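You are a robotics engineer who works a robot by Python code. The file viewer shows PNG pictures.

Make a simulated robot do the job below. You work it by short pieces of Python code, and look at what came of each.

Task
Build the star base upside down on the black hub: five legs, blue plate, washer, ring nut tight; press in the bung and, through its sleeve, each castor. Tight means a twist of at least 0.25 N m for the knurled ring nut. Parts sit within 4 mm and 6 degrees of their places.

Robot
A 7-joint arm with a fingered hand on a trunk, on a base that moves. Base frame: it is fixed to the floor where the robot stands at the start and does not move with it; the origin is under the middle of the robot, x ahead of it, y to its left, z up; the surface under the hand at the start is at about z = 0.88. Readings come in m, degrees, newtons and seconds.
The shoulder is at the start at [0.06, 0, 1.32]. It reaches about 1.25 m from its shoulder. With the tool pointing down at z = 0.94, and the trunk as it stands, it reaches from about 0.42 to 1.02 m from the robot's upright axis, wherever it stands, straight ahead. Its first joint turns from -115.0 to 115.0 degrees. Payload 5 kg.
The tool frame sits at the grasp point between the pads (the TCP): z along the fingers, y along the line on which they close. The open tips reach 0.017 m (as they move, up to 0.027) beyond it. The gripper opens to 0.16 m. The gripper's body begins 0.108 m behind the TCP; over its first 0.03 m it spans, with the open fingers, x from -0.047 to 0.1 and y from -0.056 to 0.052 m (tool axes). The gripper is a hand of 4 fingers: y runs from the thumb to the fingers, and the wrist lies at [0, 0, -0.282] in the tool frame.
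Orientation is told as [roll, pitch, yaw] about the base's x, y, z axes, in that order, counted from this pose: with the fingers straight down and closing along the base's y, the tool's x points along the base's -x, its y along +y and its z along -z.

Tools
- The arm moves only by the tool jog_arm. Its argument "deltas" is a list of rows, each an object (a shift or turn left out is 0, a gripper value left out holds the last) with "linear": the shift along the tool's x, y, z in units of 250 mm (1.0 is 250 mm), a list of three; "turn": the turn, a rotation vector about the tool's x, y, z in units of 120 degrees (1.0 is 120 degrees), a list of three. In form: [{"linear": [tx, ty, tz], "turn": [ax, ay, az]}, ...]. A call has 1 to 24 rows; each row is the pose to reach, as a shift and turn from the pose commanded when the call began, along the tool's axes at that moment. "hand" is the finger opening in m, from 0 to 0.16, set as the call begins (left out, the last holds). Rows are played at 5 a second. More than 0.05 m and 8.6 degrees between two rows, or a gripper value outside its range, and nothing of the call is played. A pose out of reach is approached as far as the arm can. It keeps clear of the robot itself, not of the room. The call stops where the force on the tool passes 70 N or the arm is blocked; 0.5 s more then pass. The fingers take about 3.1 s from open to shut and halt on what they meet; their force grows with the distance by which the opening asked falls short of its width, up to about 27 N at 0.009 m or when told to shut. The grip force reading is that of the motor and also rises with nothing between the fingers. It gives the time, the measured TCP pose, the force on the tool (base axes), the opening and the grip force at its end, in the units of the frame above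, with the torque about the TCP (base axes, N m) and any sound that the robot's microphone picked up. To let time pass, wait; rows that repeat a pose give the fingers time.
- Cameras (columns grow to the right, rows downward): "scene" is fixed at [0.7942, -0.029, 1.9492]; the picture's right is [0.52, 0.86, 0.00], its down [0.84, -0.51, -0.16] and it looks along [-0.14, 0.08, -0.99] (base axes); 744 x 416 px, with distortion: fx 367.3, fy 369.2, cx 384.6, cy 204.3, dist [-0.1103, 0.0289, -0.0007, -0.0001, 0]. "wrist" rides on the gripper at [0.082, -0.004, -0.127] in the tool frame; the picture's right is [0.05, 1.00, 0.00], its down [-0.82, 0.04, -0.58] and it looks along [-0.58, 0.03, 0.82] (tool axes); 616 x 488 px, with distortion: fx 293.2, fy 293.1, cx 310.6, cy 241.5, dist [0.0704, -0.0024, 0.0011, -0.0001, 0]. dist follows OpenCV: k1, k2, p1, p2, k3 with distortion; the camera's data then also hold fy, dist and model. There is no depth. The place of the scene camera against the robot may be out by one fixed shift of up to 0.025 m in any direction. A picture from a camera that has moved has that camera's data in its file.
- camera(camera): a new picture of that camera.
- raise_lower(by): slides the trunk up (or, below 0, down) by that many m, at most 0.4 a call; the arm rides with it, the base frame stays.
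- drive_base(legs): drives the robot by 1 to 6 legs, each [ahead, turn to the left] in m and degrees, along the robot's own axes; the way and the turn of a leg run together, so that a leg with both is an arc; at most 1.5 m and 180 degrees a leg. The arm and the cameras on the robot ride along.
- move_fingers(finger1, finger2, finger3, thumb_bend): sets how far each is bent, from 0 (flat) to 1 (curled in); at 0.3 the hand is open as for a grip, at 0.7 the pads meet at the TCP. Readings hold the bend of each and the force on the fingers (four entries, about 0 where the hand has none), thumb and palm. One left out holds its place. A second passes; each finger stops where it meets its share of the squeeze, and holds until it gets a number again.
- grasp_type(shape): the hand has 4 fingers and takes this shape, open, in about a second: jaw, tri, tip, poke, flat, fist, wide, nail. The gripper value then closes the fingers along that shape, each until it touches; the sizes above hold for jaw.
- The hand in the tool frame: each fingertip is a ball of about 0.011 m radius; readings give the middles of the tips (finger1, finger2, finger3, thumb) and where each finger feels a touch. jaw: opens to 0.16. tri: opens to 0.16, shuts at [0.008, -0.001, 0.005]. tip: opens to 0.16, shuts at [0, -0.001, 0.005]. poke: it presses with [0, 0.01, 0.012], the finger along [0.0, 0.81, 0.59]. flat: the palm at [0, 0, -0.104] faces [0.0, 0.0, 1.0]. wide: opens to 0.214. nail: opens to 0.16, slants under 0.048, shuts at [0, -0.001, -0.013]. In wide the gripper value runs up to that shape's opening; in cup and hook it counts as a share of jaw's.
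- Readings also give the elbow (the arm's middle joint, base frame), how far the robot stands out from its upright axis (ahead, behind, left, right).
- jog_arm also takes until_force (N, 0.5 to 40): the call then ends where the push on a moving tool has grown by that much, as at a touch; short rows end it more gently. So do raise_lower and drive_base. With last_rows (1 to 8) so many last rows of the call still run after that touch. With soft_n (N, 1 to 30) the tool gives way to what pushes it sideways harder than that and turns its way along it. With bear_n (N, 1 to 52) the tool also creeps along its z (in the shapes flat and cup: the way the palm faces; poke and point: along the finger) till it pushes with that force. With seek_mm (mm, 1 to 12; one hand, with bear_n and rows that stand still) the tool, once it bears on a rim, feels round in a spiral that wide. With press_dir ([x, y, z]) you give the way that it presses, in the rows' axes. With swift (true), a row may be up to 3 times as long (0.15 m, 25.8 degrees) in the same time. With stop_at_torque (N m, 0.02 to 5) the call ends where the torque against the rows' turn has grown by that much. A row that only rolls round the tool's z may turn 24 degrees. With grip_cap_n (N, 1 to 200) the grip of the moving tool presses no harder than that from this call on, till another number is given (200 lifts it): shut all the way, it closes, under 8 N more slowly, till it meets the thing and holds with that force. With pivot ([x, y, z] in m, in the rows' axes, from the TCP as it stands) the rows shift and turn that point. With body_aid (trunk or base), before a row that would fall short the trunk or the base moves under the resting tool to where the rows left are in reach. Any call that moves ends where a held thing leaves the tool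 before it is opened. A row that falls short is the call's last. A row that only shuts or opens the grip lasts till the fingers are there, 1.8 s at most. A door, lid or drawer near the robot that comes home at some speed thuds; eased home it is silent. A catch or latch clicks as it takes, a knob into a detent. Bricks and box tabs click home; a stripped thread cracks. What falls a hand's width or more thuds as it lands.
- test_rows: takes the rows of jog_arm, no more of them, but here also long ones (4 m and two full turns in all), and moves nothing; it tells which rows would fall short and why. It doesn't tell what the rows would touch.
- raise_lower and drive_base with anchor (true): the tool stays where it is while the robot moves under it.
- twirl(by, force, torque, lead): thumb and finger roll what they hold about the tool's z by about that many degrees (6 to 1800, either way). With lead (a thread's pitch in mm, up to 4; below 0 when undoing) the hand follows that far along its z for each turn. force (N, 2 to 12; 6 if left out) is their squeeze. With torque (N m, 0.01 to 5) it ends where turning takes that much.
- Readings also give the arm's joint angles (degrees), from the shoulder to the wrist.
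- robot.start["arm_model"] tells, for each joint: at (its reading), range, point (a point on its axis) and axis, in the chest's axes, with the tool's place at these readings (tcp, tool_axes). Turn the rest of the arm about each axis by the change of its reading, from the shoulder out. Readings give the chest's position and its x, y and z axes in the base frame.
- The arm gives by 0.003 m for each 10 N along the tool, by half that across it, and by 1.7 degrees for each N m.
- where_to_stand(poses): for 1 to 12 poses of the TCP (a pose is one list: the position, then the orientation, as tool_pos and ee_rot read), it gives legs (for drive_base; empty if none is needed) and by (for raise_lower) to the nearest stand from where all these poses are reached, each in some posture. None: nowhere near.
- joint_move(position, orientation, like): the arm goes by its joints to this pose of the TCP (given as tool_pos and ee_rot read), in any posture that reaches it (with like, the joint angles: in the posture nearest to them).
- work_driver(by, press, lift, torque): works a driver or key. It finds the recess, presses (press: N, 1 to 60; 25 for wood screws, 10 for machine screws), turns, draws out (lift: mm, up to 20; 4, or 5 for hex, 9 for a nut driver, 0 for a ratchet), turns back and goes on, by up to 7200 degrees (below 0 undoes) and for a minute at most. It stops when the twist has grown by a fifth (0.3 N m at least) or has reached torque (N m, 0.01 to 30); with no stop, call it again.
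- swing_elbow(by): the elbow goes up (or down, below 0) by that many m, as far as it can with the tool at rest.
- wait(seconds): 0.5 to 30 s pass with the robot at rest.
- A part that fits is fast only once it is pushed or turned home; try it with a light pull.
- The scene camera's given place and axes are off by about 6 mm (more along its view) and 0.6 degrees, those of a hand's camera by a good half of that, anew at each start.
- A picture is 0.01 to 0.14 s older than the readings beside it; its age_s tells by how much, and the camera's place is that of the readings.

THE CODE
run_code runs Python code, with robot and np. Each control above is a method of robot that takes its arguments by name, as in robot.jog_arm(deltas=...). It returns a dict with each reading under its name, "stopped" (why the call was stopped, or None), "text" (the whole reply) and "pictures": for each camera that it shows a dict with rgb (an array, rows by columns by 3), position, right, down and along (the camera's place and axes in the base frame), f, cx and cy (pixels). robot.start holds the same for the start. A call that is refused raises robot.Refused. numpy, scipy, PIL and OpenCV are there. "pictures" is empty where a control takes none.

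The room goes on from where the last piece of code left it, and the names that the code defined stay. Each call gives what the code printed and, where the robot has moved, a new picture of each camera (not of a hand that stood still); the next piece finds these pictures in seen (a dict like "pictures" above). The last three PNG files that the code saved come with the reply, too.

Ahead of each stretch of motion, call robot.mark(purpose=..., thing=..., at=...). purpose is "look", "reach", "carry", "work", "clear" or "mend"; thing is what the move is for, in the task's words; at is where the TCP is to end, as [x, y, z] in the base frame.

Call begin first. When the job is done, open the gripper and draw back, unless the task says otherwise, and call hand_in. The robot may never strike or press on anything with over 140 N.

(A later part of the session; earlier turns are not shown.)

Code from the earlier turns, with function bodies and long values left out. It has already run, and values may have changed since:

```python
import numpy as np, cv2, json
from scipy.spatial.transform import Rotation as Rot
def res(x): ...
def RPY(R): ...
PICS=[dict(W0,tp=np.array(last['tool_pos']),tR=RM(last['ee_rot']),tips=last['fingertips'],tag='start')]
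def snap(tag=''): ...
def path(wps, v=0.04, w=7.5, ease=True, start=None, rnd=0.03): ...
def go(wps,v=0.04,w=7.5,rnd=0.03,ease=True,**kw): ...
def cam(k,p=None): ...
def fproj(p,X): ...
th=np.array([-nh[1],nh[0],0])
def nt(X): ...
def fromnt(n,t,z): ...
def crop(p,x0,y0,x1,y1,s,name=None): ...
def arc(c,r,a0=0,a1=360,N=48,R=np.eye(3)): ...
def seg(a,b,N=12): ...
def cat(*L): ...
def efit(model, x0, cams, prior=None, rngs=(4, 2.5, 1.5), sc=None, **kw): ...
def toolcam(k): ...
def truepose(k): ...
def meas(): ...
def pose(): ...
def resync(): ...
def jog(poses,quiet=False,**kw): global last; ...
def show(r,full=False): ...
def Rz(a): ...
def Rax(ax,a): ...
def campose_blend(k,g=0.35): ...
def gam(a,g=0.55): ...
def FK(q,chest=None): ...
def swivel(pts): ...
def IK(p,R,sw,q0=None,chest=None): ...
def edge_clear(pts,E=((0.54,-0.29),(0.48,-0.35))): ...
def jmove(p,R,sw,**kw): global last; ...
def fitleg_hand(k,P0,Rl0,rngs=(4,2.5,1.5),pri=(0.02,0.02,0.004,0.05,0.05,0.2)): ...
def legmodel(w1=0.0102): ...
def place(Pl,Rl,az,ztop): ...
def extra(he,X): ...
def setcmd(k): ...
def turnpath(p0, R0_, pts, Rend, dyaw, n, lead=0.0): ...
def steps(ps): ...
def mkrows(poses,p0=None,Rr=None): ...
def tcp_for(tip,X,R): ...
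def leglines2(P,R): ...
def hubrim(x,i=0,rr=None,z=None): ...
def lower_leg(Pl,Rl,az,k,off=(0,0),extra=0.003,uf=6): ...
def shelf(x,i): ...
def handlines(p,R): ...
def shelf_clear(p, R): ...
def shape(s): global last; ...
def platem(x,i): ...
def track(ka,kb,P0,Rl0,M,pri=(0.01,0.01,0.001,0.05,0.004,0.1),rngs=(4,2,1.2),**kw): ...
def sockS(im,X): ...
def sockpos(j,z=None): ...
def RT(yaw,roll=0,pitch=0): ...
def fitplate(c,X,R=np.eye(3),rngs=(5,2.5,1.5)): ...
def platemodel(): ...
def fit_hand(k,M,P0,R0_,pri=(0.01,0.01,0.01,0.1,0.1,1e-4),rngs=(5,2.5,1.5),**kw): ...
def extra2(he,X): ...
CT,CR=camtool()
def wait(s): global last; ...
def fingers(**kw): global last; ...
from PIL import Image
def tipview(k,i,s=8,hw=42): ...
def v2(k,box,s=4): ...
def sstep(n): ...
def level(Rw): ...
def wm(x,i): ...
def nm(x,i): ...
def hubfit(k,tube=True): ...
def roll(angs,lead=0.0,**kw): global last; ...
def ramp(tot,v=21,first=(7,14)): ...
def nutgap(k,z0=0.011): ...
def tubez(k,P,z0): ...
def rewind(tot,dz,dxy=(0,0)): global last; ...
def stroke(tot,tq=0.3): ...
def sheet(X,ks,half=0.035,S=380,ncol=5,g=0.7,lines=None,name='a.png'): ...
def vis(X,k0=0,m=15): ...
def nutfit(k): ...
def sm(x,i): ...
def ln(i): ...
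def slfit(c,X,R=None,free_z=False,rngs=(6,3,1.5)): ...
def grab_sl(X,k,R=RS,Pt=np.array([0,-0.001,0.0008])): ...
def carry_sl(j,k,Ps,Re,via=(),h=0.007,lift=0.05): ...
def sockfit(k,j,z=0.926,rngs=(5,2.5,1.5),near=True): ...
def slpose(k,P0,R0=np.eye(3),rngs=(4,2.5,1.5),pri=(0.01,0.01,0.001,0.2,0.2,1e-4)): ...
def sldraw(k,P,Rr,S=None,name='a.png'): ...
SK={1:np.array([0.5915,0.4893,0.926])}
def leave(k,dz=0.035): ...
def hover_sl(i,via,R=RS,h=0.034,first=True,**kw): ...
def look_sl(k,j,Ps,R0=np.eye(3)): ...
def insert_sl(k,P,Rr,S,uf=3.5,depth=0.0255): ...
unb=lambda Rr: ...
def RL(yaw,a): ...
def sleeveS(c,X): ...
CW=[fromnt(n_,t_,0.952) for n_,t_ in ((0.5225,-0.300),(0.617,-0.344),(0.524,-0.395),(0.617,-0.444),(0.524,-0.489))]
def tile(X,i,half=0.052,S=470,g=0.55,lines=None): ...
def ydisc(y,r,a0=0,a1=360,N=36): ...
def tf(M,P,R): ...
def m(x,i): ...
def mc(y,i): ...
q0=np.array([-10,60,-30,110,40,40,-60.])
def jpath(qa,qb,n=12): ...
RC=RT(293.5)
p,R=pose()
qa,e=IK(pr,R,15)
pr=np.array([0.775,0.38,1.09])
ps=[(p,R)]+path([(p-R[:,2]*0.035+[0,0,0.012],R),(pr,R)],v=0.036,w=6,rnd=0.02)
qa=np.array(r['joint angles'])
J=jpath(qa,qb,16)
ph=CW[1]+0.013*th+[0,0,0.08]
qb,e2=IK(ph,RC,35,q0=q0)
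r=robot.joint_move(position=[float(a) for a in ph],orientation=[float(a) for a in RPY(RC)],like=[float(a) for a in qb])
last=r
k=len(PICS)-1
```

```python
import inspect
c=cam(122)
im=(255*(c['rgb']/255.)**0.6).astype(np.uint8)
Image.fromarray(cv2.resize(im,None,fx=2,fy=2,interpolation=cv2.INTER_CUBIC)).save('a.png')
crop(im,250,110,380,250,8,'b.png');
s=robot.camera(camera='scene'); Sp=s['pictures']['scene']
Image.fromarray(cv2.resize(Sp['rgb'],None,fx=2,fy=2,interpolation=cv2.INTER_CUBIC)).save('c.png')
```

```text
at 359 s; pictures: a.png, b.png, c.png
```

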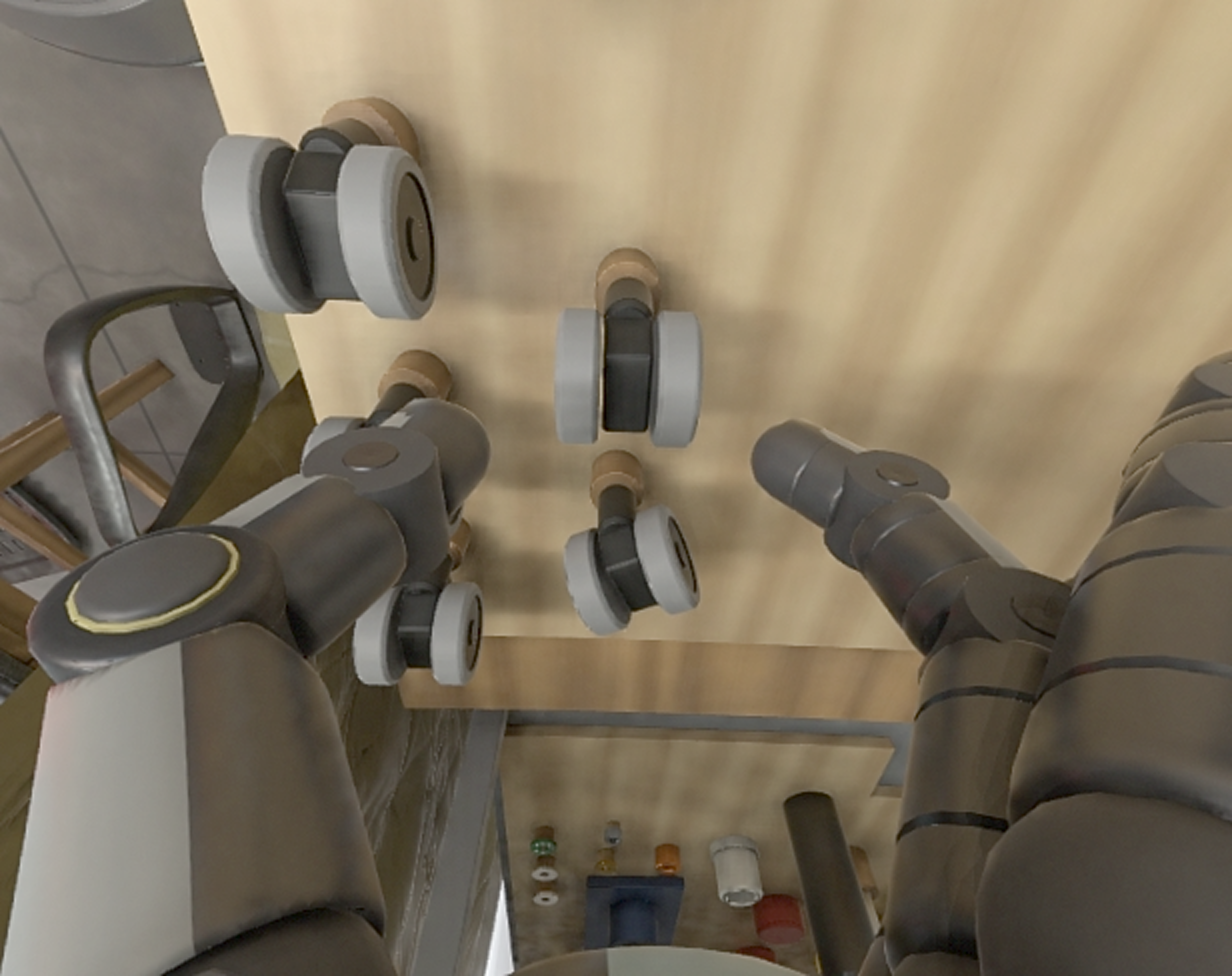

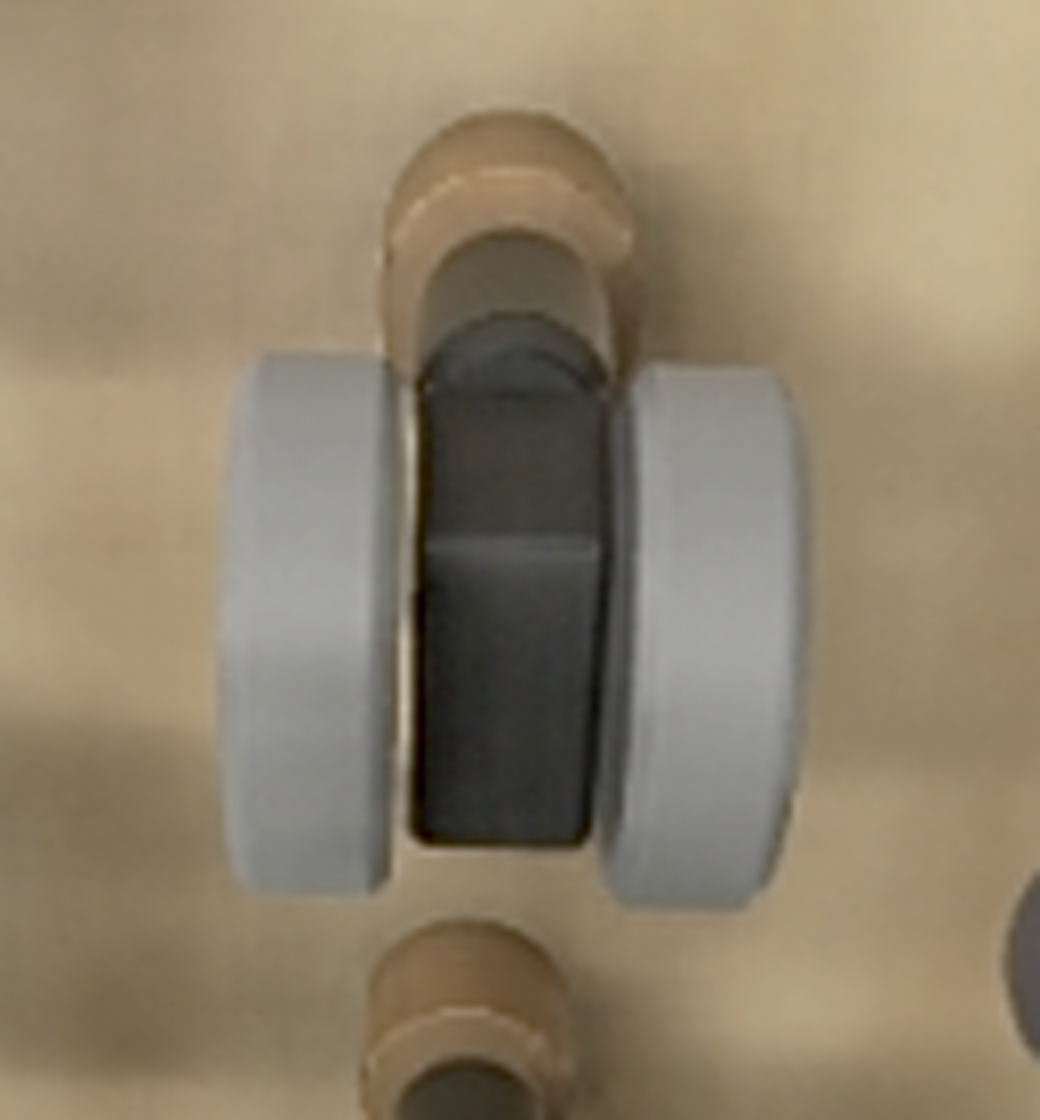

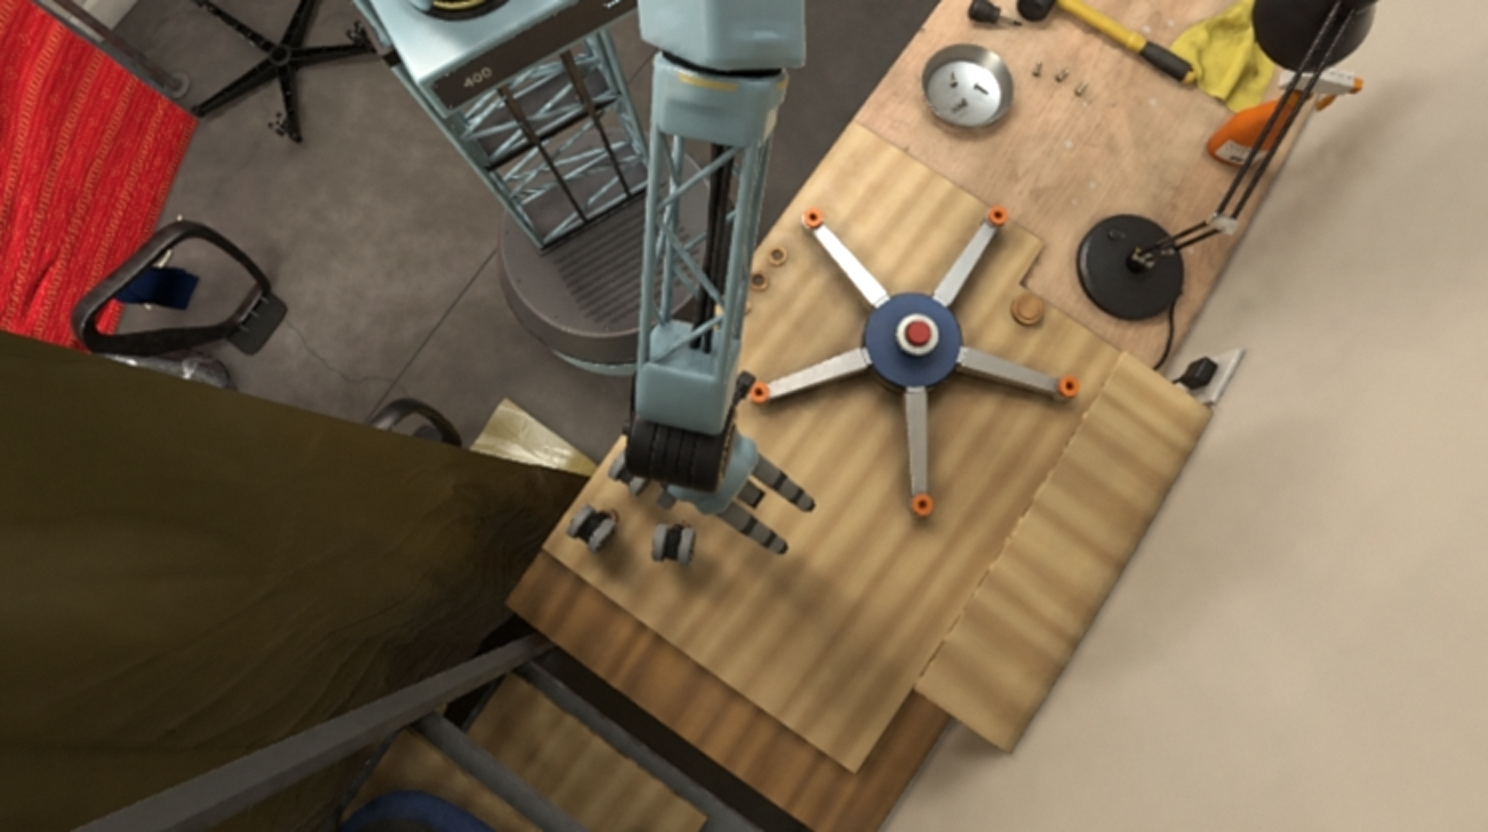

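```python
def casR(az,lean=0,side=0):
    # columns: u (towards stem), v (axle), w (up)
    return Rz(az)@Rax([0,1,0],-lean)@Rax([1,0,0],side)
def casmodel(c,P,R,vo=0.0235,vt=(0.0125,0.0218),rw=0.025):
    o=R.T@(c['position']-P); d=np.hypot(o[0],o[2]); a=np.degrees(np.arctan2(o[2],o[0])); h=np.degrees(np.arccos(rw/d))
    L=[]
    for s in(1,-1):
        for aa in(a-h,a+h):
            x,z=rw*np.cos(np.radians(aa)),rw*np.sin(np.radians(aa))
            L.append(seg([x,s*(vt[0]+.002),z],[x,s*(vt[1]-.002),z],6))
        L.append(ydisc(s*vo,rw-0.0015,a-h+15,a+h-15,14))
    return cat(*L)
def caslines(P,R):
    L=[ydisc(s*v,0.025,0,359,40)[0] for s in(1,-1) for v in(0.0125,0.022)]
    L+=[arc([0.0175,0,z],r,0,359,24)[0] for z,r in((-0.0335,0.0088),(-0.008,0.0088),(-0.058,0.005))]
    return [P+l@R.T for l in L]
c=cam(122);p,R=truepose(122);print(p,RPY(R),meas()[0])
P0=CW[1].copy();R0c=casR(113.5,2)
def casfit(c,P0,R0c,pri=(0.01,0.01,0.0003,0.02,1e-4,0.1),rngs=(5,3,1.5),**kw):
    def un(x): return P0+x[:3],R0c@Rot.from_rotvec(x[3:]).as_matrix()
    def m(x,i):
        P,R=un(x);return tf(casmodel(c,P0,R0c,**kw),P,R)
    x,e,n=efit(m,np.zeros(6),[c],prior=np.array(pri),rngs=rngs,sc=[1e-3]*3+[1e-2]*3);P,R=un(x)
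    print('cas',P.round(4),'d mm',(x[:3]*1000).round(1),'rot',np.degrees(x[3:]).round(1),round(e,2),n);return P,R
P2,R2=casfit(c,P0,R0c);print(nt(P2),nt(p))
P4,R4=casfit(c,fromnt(0.617,-0.444,0.9504) if len(inspect.signature(fromnt).parameters)>2 else CW[3],casR(140,2),pri=(0.01,0.01,0.0003,0.02,1e-4,0.3))
P1,R1=casfit(c,np.r_[CW[0][:2],0.9504],R0c)
P5,R5=casfit(c,np.r_[CW[4][:2],0.9504],R0c)
Image.fromarray(np.vstack([np.hstack([tile(P,122,0.05,600,0.6,caslines(P,R)) for P,R in LL]) for LL in([(P2,R2),(P4,R4)],[(P1,R1),(P5,R5)])])).save('a.png')
```

```text
[ 0.6963 -0.0607  1.0301] [ -0.0408  -0.1592 -66.4598] [ 0.6967 -0.058   1.0304]
cas [ 0.7044 -0.0717  0.9504] d mm [ 0.5 -1.5 -0. ] rot [-0.1 -0.   0.4] 0.21 [48]
[ 0.6173 -0.3466  0.9504] [ 0.6143 -0.3333  1.0301]
cas [ 0.7424 -0.1668  0.9504] d mm [-0.5 -5.7 -0. ] rot [-0.4  0.   0.1] 0.09 [19]
cas [ 0.5987 -0.0687  0.9503] d mm [-0.1 -1.9 -0.1] rot [ 0.1 -0.   0.6] 0.21 [52]
cas [ 0.6739 -0.2427  0.9504] d mm [-1.6 -3.2  0. ] rot [ 0.6 -0.  -0. ] 0.12 [39]
at 359 s; pictures: a.png
```

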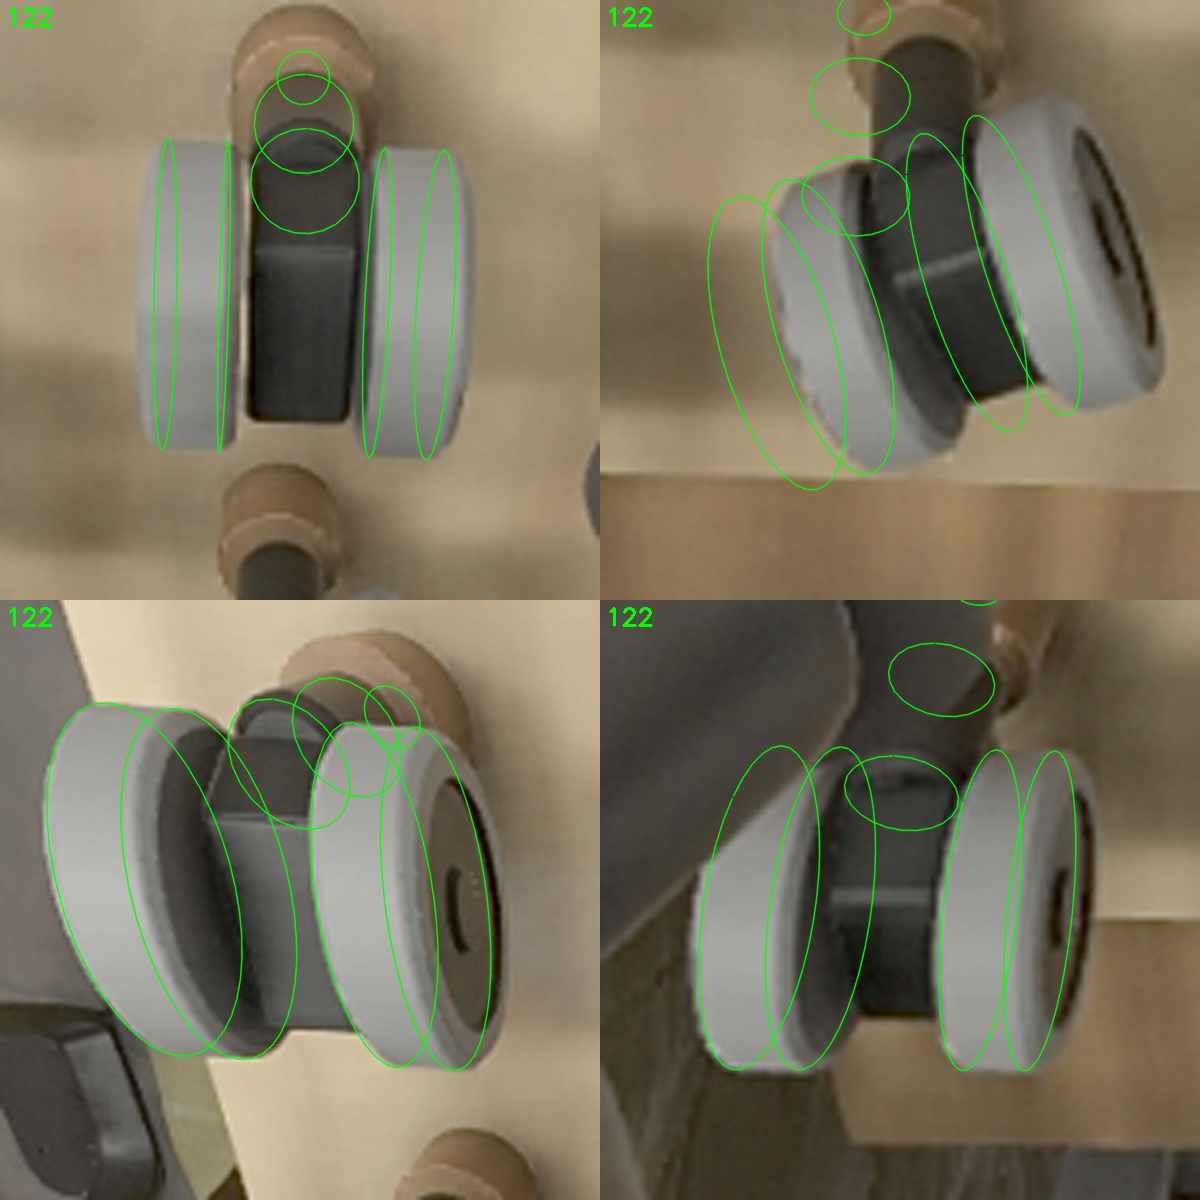

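```python
setcmd(122)
Rg=RT(293.9)
G=P2+R2@np.array([0.013,0,0]);G[2]=0.9632;G=G-Rg[:,1]*0.0008
print(G,pose()[0])
robot.mark(purpose='reach',thing='castor',at=[float(a) for a in G])
r=go([(G+[0,0,0.04],Rg),(G,Rg)],v=0.02,hand=0.064,until_force=5,grip_cap_n=200)
snap('at C2');
```

```text
[ 0.6984 -0.0602  0.9632] [ 0.6963 -0.0607  1.0301]
t=361.8 tool_pos=[0.7015, -0.0576, 0.9642] ee_rot=[0.0, -0.1, -66.4] wrist_force=[0.6, -0.3, -0.8] wrist_torque=[0.04, -0.01, 0.01] width=0.0639 grip_force=0.0 finger forces=[0.0, 0.0, 0.0, 0.0, 0.0, 0.0] STOP: None
   ['joint angles: [-24.1, 54.8, -39.0, 106.0, 53.5, 39.6, -70.8]', "joints allow a turn about the tool's z of: [250.0, -190.0]", 'stops so far: 1']
   err mm [3.1 2.6 1. ]
pic 123 at C2
at 362 s; pictures: scene, wrist
```

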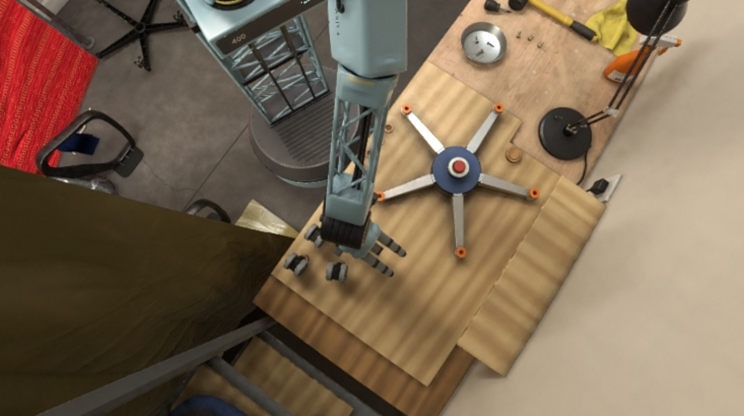

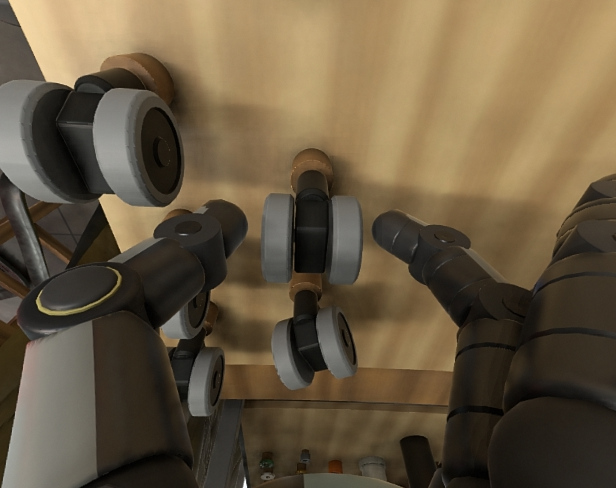

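```python
p,R=truepose(123);print(p,RPY(R),last['fingertips'])
P2b,R2b=casfit(cam(123),P2+(p-G)*[1,1,0],R2,pri=(0.01,0.01,0.003,0.02,1e-4,0.1))
print('in tool',(R.T@(P2b-p)*1000).round(1), 'axle',(R.T@R2b[:,1]).round(3))
P4,R4=casfit(cam(123),fromnt(0.626,-0.444,0.9504),casR(140,2),pri=(0.01,0.01,0.0003,0.02,1e-4,0.3),rngs=(7,5,3,1.5))
Image.fromarray(np.hstack([tile(P,123,0.05,700,0.6,caslines(P,R)) for P,R in [(P2b,R2b),(P4,R4)]])).save('a.png')
```

```text
[ 0.6993 -0.0588  0.9631] [ -0.0151  -0.0438 -66.3049] [[0.029, 0.1208, -0.012], [-0.0002, 0.0422, 0.0059], [-0.0297, 0.123, -0.0146], [0.0002, -0.0451, 0.0037]]
cas [ 0.7058 -0.0705  0.9485] d mm [ 0.5 -0.1 -1.9] rot [ 0.8 -0.  -0.1] 0.17 [44]
in tool [-13.3   1.3  14.6] axle [-0.003 -1.    -0.011]
cas [ 0.7515 -0.1563  0.9497] d mm [ 0.4  1.3 -0.7] rot [0.4 0.  0. ] 0.17 [49]
at 362 s; pictures: a.png
```

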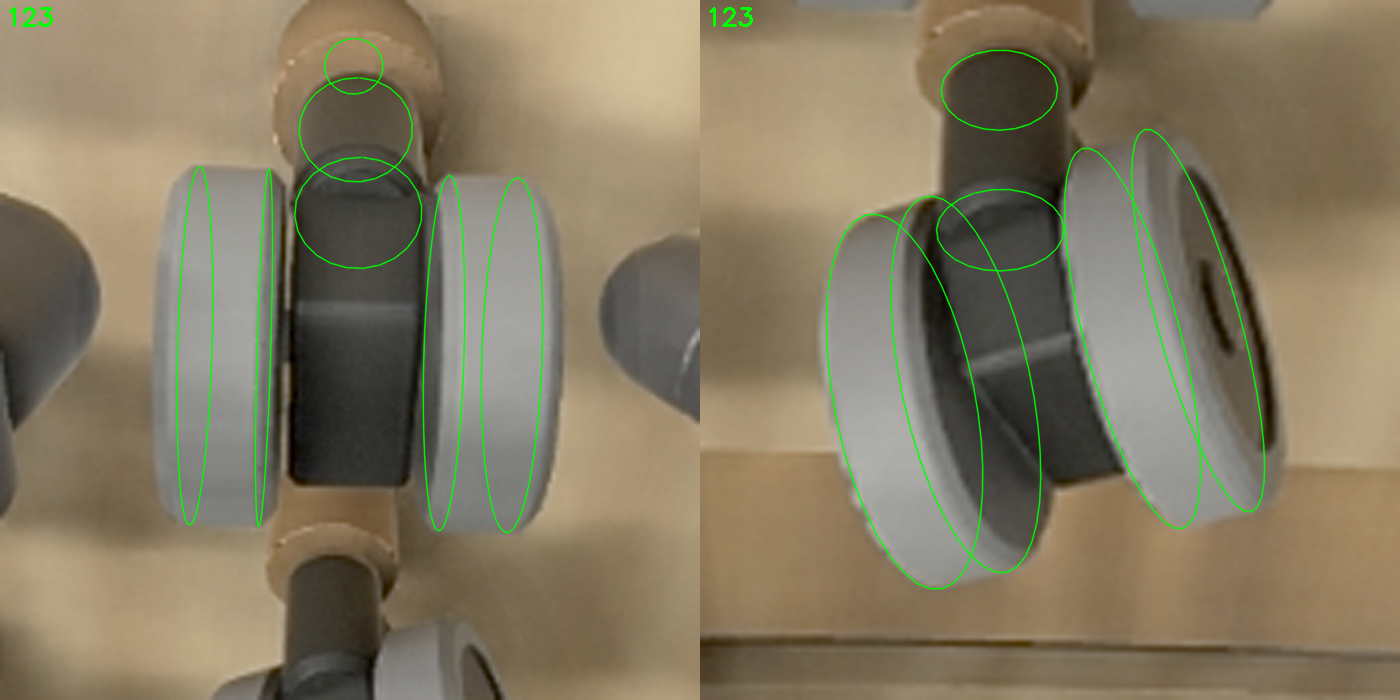

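```python
setcmd(123)
p,R=pose()
robot.mark(purpose='reach',thing='castor',at=[float(a) for a in p])
r=jog([(p+R[:,1]*0.0007,R)],hand=0.0)
print(r['fingertips'],r['bend']);snap('C2 gripped');
```

```text
t=363.5 tool_pos=[0.7012, -0.0571, 0.9629] ee_rot=[0.1, -0.1, -66.4] wrist_force=[0.4, 0.3, 0.6] wrist_torque=[-0.01, 0.0, 0.0] width=0.045 grip_force=26.6 finger forces=[0.0, 24.9, 0.0, 0.0, 25.2, 0.1] STOP: None
   ['touch: [-, [-0.0005, 0.0247, 0.0063], -, [-0.0005, -0.0257, 0.0039]]', 'joint angles: [-24.1, 54.9, -39.0, 105.9, 53.5, 39.6, -70.6]', "joints allow a turn about the tool's z of: [250.0, -190.0]", 'stops so far: 1']
   err mm [ 1.3  1.4 -0.2]
[[0.0298, 0.1064, 0.0002], [-0.0003, 0.0317, 0.0061], [-0.0298, 0.1087, -0.0017], [-0.0001, -0.0346, 0.0025]] [0.16, 0.6, 0.14, 0.58]
pic 124 C2 gripped
at 363 s; pictures: scene, wrist
```

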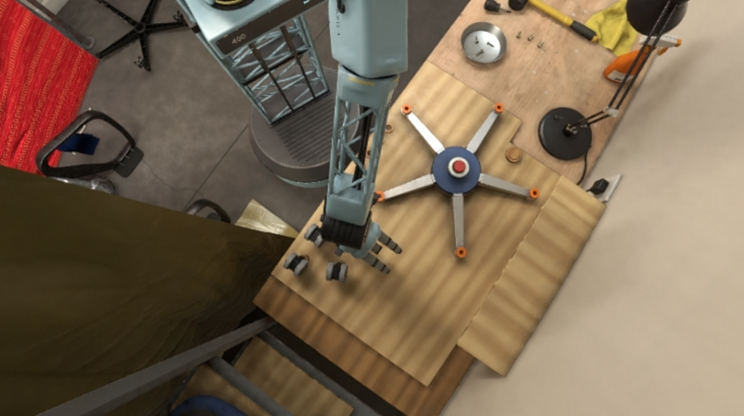

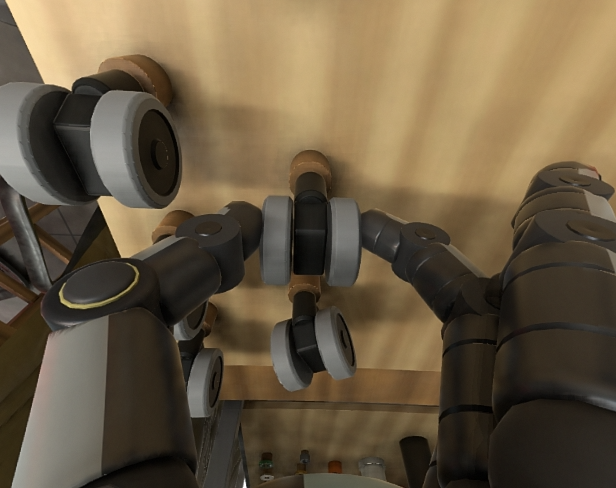

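```python
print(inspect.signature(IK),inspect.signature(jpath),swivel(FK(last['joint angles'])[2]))
for j,yaws in((2,(300,315,330,345)),(1,(300,315,330,345)),(4,(350,365,383.5)),(3,(293.5,310,330))):
    for y in yaws:
        for sw in(-10,15):
            q,e=IK(SK[j]+[0,0,0.06],RT(y),sw,q0=last['joint angles']);print(j,y,sw,np.round(q),round(e,2),round(edge_clear(FK(q)[2])[0],3))
```

```text
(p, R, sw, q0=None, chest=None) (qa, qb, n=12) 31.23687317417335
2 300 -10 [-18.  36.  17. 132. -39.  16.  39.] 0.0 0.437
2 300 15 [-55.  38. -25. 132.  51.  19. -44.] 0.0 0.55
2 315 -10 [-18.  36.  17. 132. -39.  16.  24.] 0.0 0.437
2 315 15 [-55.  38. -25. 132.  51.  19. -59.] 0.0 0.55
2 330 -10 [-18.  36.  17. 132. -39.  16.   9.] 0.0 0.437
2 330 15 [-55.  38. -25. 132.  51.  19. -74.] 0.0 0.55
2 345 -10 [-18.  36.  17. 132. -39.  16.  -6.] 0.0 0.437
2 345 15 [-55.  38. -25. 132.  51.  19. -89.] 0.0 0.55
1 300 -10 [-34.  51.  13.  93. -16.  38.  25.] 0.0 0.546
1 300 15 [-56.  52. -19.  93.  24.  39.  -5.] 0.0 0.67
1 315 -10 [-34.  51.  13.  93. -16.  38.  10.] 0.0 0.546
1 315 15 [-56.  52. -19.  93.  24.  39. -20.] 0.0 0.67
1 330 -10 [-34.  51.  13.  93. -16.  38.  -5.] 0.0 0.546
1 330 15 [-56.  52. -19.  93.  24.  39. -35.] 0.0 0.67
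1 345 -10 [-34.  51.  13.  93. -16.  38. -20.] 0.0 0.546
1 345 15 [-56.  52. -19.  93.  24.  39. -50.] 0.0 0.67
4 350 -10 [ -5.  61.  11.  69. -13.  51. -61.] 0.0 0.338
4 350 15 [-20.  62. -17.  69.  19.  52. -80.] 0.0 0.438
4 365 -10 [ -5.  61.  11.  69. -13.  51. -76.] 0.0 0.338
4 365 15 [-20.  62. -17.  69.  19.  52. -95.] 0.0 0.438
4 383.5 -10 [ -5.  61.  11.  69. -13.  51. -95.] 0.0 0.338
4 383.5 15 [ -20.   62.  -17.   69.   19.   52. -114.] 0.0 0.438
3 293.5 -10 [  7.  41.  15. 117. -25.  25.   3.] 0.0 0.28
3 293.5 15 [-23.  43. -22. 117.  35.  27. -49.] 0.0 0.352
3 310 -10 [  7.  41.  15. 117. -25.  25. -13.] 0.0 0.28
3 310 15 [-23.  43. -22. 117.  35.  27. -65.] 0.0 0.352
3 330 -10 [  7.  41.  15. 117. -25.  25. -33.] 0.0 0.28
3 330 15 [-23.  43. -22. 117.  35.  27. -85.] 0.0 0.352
at 363 s; pictures: none, as the robot has not moved
```

```python
p,R=pose();Rp=RT(310)
H=np.r_[SK[2][:2],1.028]-Rp[:,0]*0.0045-Rp[:,1]*0.001
robot.mark(purpose='carry',thing='castor',at=[float(a) for a in H-[0,0,0.046]])
ps=[(p+[0,0,d],R) for d in(0.005,0.014,0.026)]
p1=ps[-1][0]
tp=turnpath(p1,R,[p+[0,0,0.068],H+[0,0,0.004],H],Rp,310-293.7,13,lead=0.05)
ps+=tp;print(steps(ps))
r=jog(ps);print(r['fingertips']);snap('C2 over j2');
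```

```text
(np.float64(0.03994854803911322), np.float64(1.5086161533411537))
t=367.2 tool_pos=[0.4538, 0.2482, 1.0298] ee_rot=[0.0, 0.5, -50.0] wrist_force=[0.6, -0.5, -1.1] wrist_torque=[-0.05, 0.0, -0.03] width=0.0425 grip_force=27.0 finger forces=[0.0, 24.0, 0.0, 0.0, 24.0, 0.1] STOP: None
   ['touch: [-, [0.0, 0.0258, 0.0052], -, [-0.0003, -0.0252, 0.0026]]', 'joint angles: [-64.4, 35.4, -37.4, 132.6, 51.3, 27.5, -55.5]', "joints allow a turn about the tool's z of: [250.0, -230.0]", 'stops so far: 1']
   err mm [-0.3 -0.6  1.8]
[[0.0299, 0.1023, 0.0012], [-0.0005, 0.0302, 0.0038], [-0.0298, 0.094, 0.0045], [0.0005, -0.0323, 0.0027]]
pic 125 C2 over j2
at 367 s; pictures: scene, wrist
```

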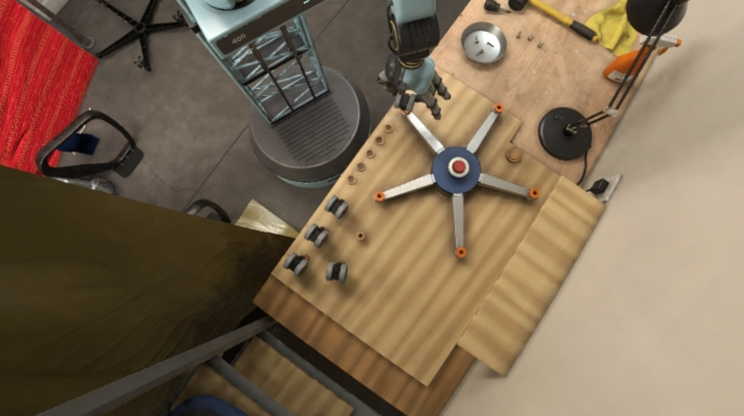

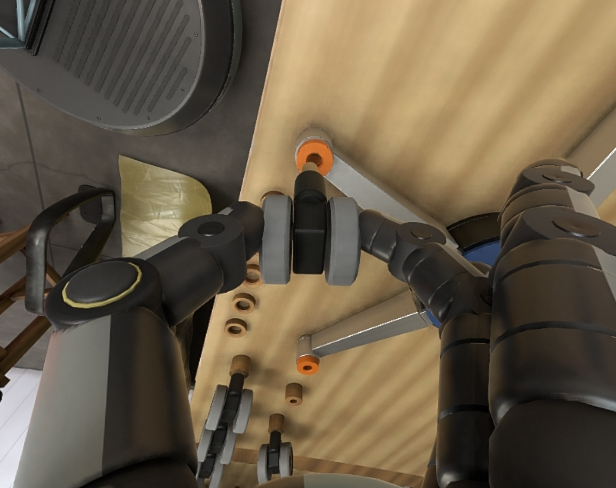

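```python
k=125
p,R=truepose(k);print(p,RPY(R))
# castor in tool frame
Rt0=np.diag([1.,-1,-1])@Rax([0,1,0],-2.5)
def inhand(k,Pt0=np.array([-0.0133,0.0005,0.0135]),Rt0=Rt0,pri=(0.01,0.01,0.002,0.03,1e-4,0.05)):
    return casfit(toolcam(k),Pt0,Rt0,pri=pri)
Pt4,Rt4=inhand(124)
Pt,Rt=inhand(k)
X,e,n=slfit(cam(k),np.r_[SK[2][:2],0.9357]);print(X,e,n)
Xf,e,n=slfit(cam(k),X,free_z=True);print(Xf,e,n)
tip=Pt+Rt@[0.0175,0,-0.058];print('tip tool',tip*1000,'world',p+R@tip,'sleeve tool',R.T@(X-p)*1000)
L=caslines(p+R@Pt,R@Rt)+[arc(X,0.0139,0,359)[0],arc(X,0.0068,0,359)[0]]
Image.fromarray(np.hstack([tile(p+R@tip,k,0.03,900,0.7),tile(p+R@tip,k,0.03,900,0.7,L)])).save('a.png')
```

```text
[0.4533 0.2467 1.0304] [ -0.1108   0.4139 -50.0358]
cas [-0.014   0.0006  0.0135] d mm [-0.7  0.1 -0. ] rot [1.1 0.  0.2] 0.14 [46]
cas [-0.0104  0.0007  0.0103] d mm [ 2.9  0.2 -3.2] rot [ 1.2 -0.  -0.6] 0.21 [41]
[0.4535 0.2517 0.9357] 0.24 [44]
[0.453  0.2521 0.9376] 0.28 [45]
tip tool [ 9.5963 -0.335  67.5097] world [0.4465 0.2541 0.963 ] sleeve tool [ 3.0028  3.4965 94.7531]
at 367 s; pictures: a.png
```

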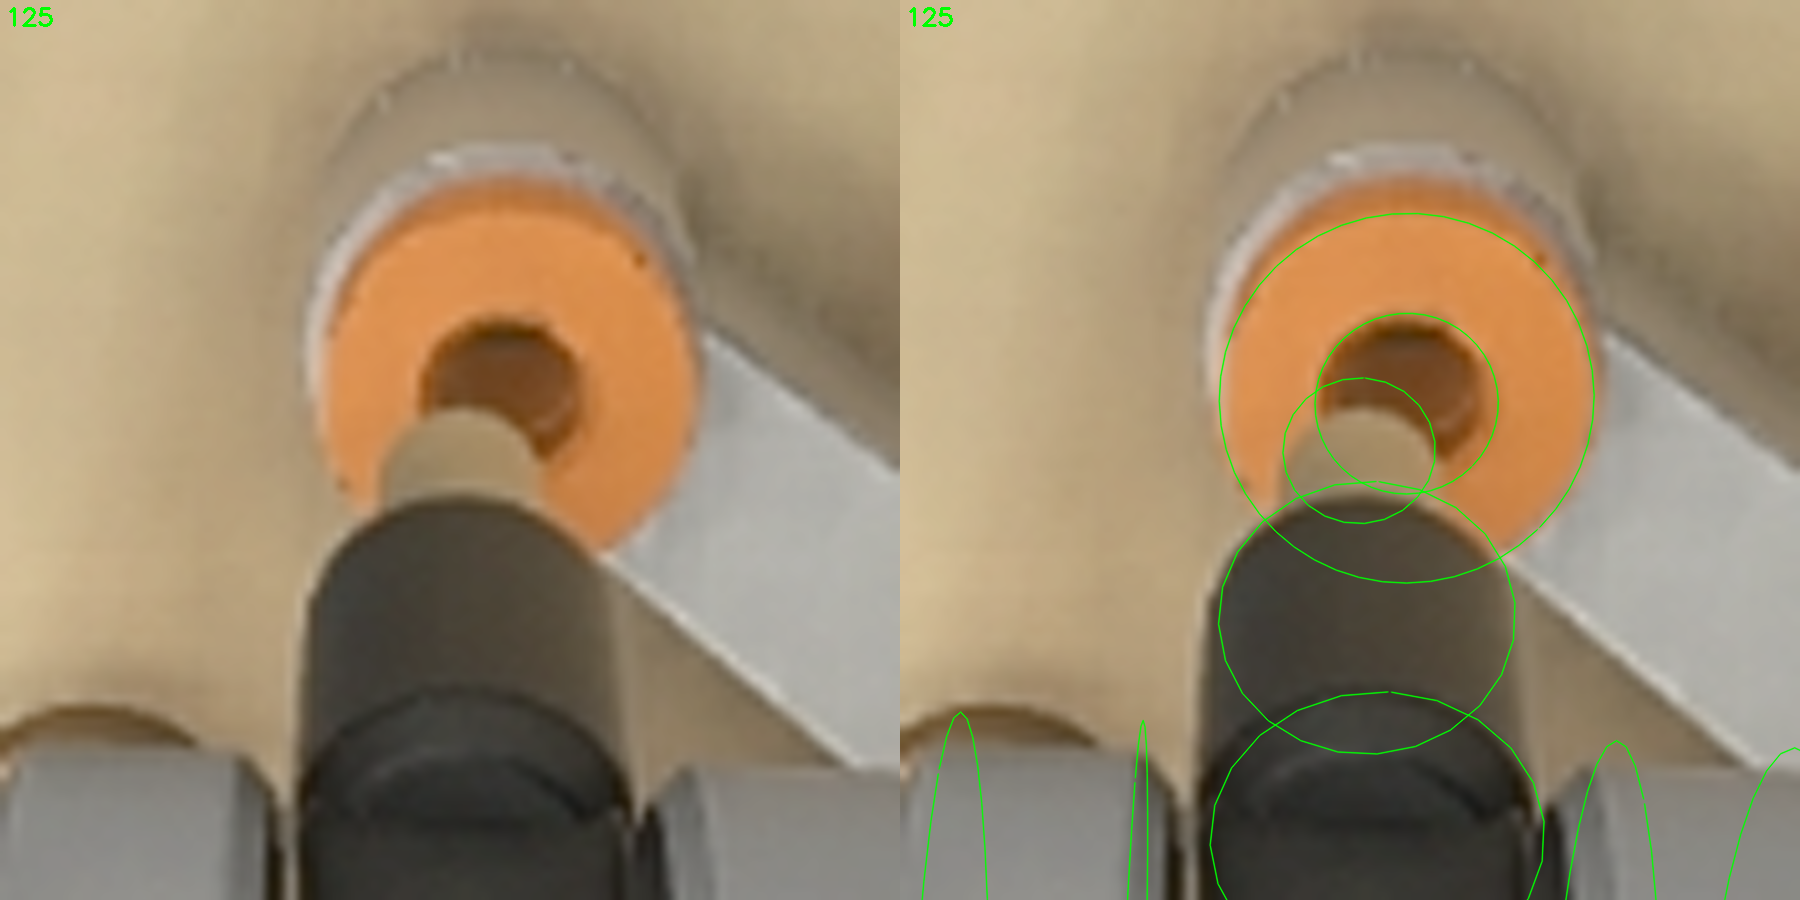

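```python
def casfull(o,D,stem=False,boss=True,a_ref=None):
    # o: camera position in the castor frame (for silhouettes), D: dims
    rw=0.025;d=np.hypot(o[0],o[2]); a=np.degrees(np.arctan2(o[2],o[0])); h=np.degrees(np.arccos(rw/d))
    L=[]
    for s in(1,-1):
        for aa in(a-h,a+h):
            x,z=rw*np.cos(np.radians(aa)),rw*np.sin(np.radians(aa))
            L.append(seg([x,s*0.0145,z],[x,s*0.0205,z],8))
        L.append(ydisc(s*D['vo'],D['ro'],a-h+25,a+h-25,14))
    b=np.degrees(np.arctan2(o[1],o[0]-D['u']))
    if boss:
        L.append(arc([D['u'],0,-D['w1']],D['rb'],b-70,b+70,20))
        L.append(arc([D['u'],0,-D['w2']],D['rb'],b-45,b+45,12))
        for s in(1,-1):
            t=np.radians(b+s*84);x,y=D['u']+D['rb']*np.cos(t),D['rb']*np.sin(t)
            L.append(seg([x,y,-D['w1']+0.003],[x,y,-0.02],6))
    if stem:
        L.append(arc([D['u'],0,-D['w3']],D['rs'],b-75,b+75,20))
    return cat(*L)
D0=dict(vo=0.0248,ro=0.0225,u=0.0175,w1=0.0335,w2=0.007,rb=0.0092,w3=0.056,rs=0.0054)
keys=['vo','ro','u','w1','w2','rb']
views=[(122,P2,R2),(123,P2b+[0,0,0.0019],R2b),(124,P2b+[0,0,0.0019],R2b),(123,P4,R4),(124,P4,R4)]
views=[(k,)+casfit(cam(k),np.r_[P[:2],0.9504],R) for k,P,R in views]
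def m(x,i):
    D=dict(D0);D.update({kk:D0[kk]+x[j] for j,kk in enumerate(keys)})
    k,P,R=views[i];y=x[6+6*i:12+6*i];o=R.T@(cam(k)['position']-P)
    return tf(casfull(o,D),P+y[:3],R@Rot.from_rotvec(y[3:]).as_matrix())
pri=np.array([.001,.001,.001,.001,.002,.001]+[.01,.01,.0007,.02,.005,.1]*len(views))
x,e,n=efit(m,np.zeros(len(pri)),[cam(v[0]) for v in views],prior=pri,rngs=(2,1.5,1.2),sc=list(pri*0+1e-3),thr=2.5)
print(e,n);D1=dict(D0);D1.update({kk:D0[kk]+x[j] for j,kk in enumerate(keys)});print({k:round(v*1000,2) for k,v in D1.items()})
print(np.round(x[6:].reshape(-1,6)*[1e3,1e3,1e3,57.3,57.3,57.3],1))
def dots(k,Xs,X0,half=0.045,S=600,c=None):
    c=c or cam(k);a=tile(X0,c,half,S,0.6);v=X0-c['position'];u=fproj(c,X0[None])[0].round().astype(int);h=int(half*c['f']/(v@c['along']));s=S/(2*h)
    for q in (fproj(c,Xs)-(u-h)+.5)*s-.5: cv2.circle(a,(int(q[0]*16),int(q[1]*16)),20,(0,255,0),-1,cv2.LINE_AA,4)
    return a
Image.fromarray(np.hstack([dots(views[i][0],m(x,i)[0],views[i][1]-[0,0,0.012]) for i in(0,2,3)])).save('a.png')
```

```text
cas [ 0.7043 -0.0717  0.9504] d mm [-0. -0.  0.] rot [-0.2 -0.   0.1] 0.21 [51]
cas [ 0.7057 -0.0704  0.9486] d mm [-0.1  0.  -1.8] rot [ 0.2 -0.  -0.1] 0.14 [44]
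cas [ 0.7051 -0.0705  0.9498] d mm [-0.7 -0.  -0.6] rot [ 0.3 -0.  -0. ] 0.16 [46]
cas [ 0.7516 -0.1564  0.9496] d mm [ 0.  -0.1 -0.8] rot [ 0.1 -0.  -0.1] 0.17 [49]
cas [ 0.7507 -0.1575  0.9497] d mm [-0.8 -1.2 -0.7] rot [-0.1  0.  -0.4] 0.18 [49]
0.15192255525329168 [89, 97, 91, 93, 92]
{'vo': np.float64(25.07), 'ro': np.float64(22.72), 'u': np.float64(17.81), 'w1': np.float64(33.31), 'w2': np.float64(4.61), 'rb': np.float64(9.31), 'w3': 56.0, 'rs': 5.4}
[[ 0.4 -0.1 -0.7  0.6 -0.  -0.2]
 [ 0.1  0.3  0.3 -1.  -0.1  0.5]
 [-0.   0.2  0.2 -0.5 -0.1  0.2]
 [ 1.1 -0.6 -0.8 -0.3  0.  -0.2]
 [ 0.9  0.3 -0.3 -0.2  0.   0.1]]
at 367 s; pictures: a.png
```

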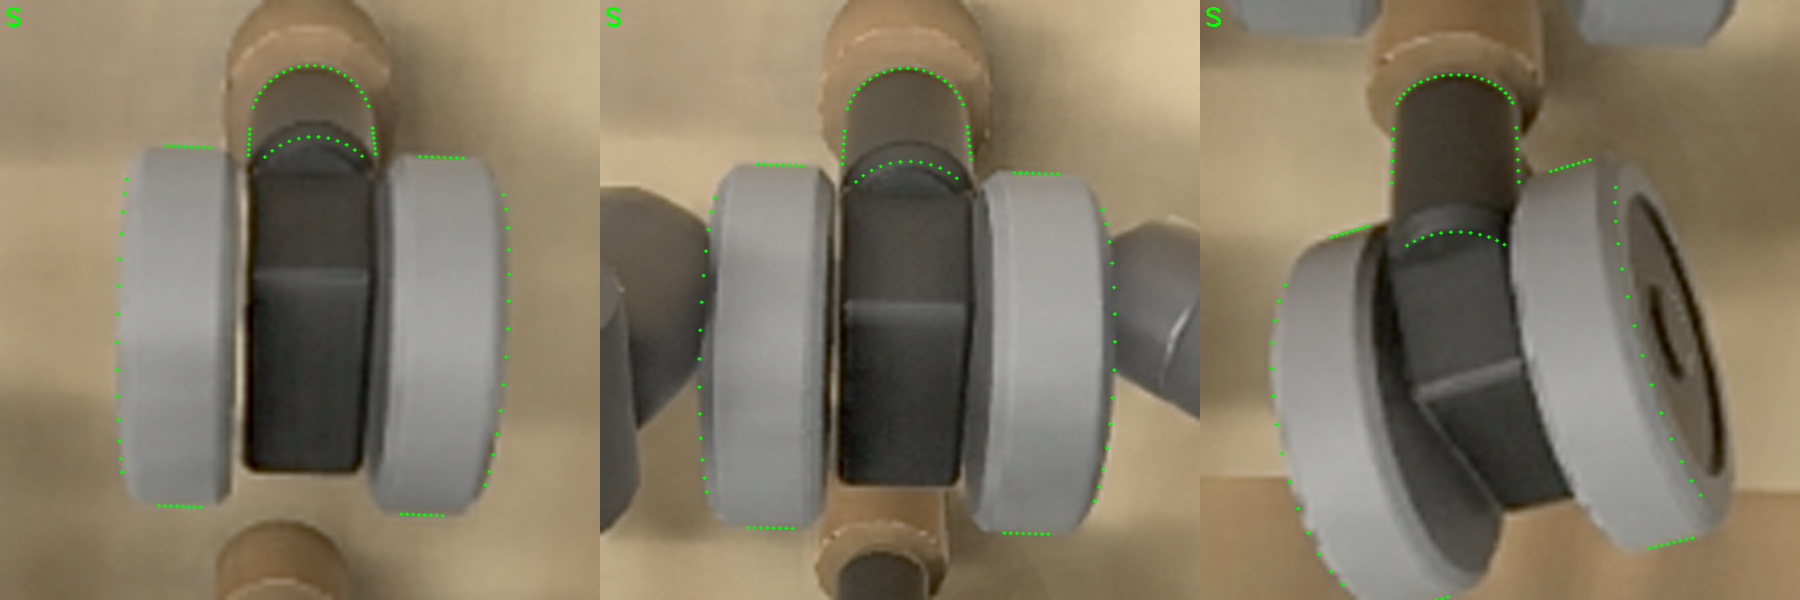

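```python
def casin(k,P0,R0c,D=None,stem=False,pri=(0.01,0.01,0.003,0.03,0.05,0.05),rngs=(3,2,1.2),quiet=False):
    D=D or D1;c=toolcam(k);M=casfull(R0c.T@(CT-P0),D,stem=stem)
    keep=np.ones(len(M[0]),bool);keep[60+20:60+32]=False;M=(M[0][keep],M[1][keep])
    def un(x): return P0+x[:3],R0c@Rot.from_rotvec(x[3:]).as_matrix()
    x,e,n=efit(lambda x,i:tf(M,*un(x)),np.zeros(6),[c],prior=np.array(pri),rngs=rngs,sc=[1e-3]*3+[1e-2]*3,thr=2.5);P,R=un(x)
    up=R[:,2];tip=P+R@[D['u'],0,-0.058]
    print(k,'centre',(P*1000).round(1),'stem dir',np.degrees(-up[:2]).round(1),'tip',(tip*1000).round(1),round(e,2),n);return P,R,M
Pa,Ra,M=casin(124,Pt4,Rt4);Pb,Rb,M=casin(125,Pt,Rt);Pb,Rb,M=casin(125,Pb,Rb)
c=toolcam(125)
tl=lambda P,R,w,r:(P+arc([D1['u'],0,-w],r,-90,90,20)[0]@R.T)
Image.fromarray(np.hstack([dots(125,tf(M,Pb,Rb)[0],Pb+[0,0,0.015],0.04,900,c=c),dots(125,tl(Pb,Rb,0.056,0.0054),Pb+Rb@[0.0178,0,-0.058],0.02,900,c=c)])).save('a.png')
```

```text
124 centre [-13.8   0.7  13.1] stem dir [ 2.2 -0.5] tip [ 6.3  0.  70.3] 0.15 [86]
125 centre [-13.4   0.2  13.4] stem dir [ 3.2 -0.7] tip [ 7.6 -0.5 70.3] 0.13 [81]
125 centre [-13.5   0.3  13.5] stem dir [ 3.3 -0.6] tip [ 7.6 -0.4 70.4] 0.09 [81]
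at 367 s; pictures: a.png
```

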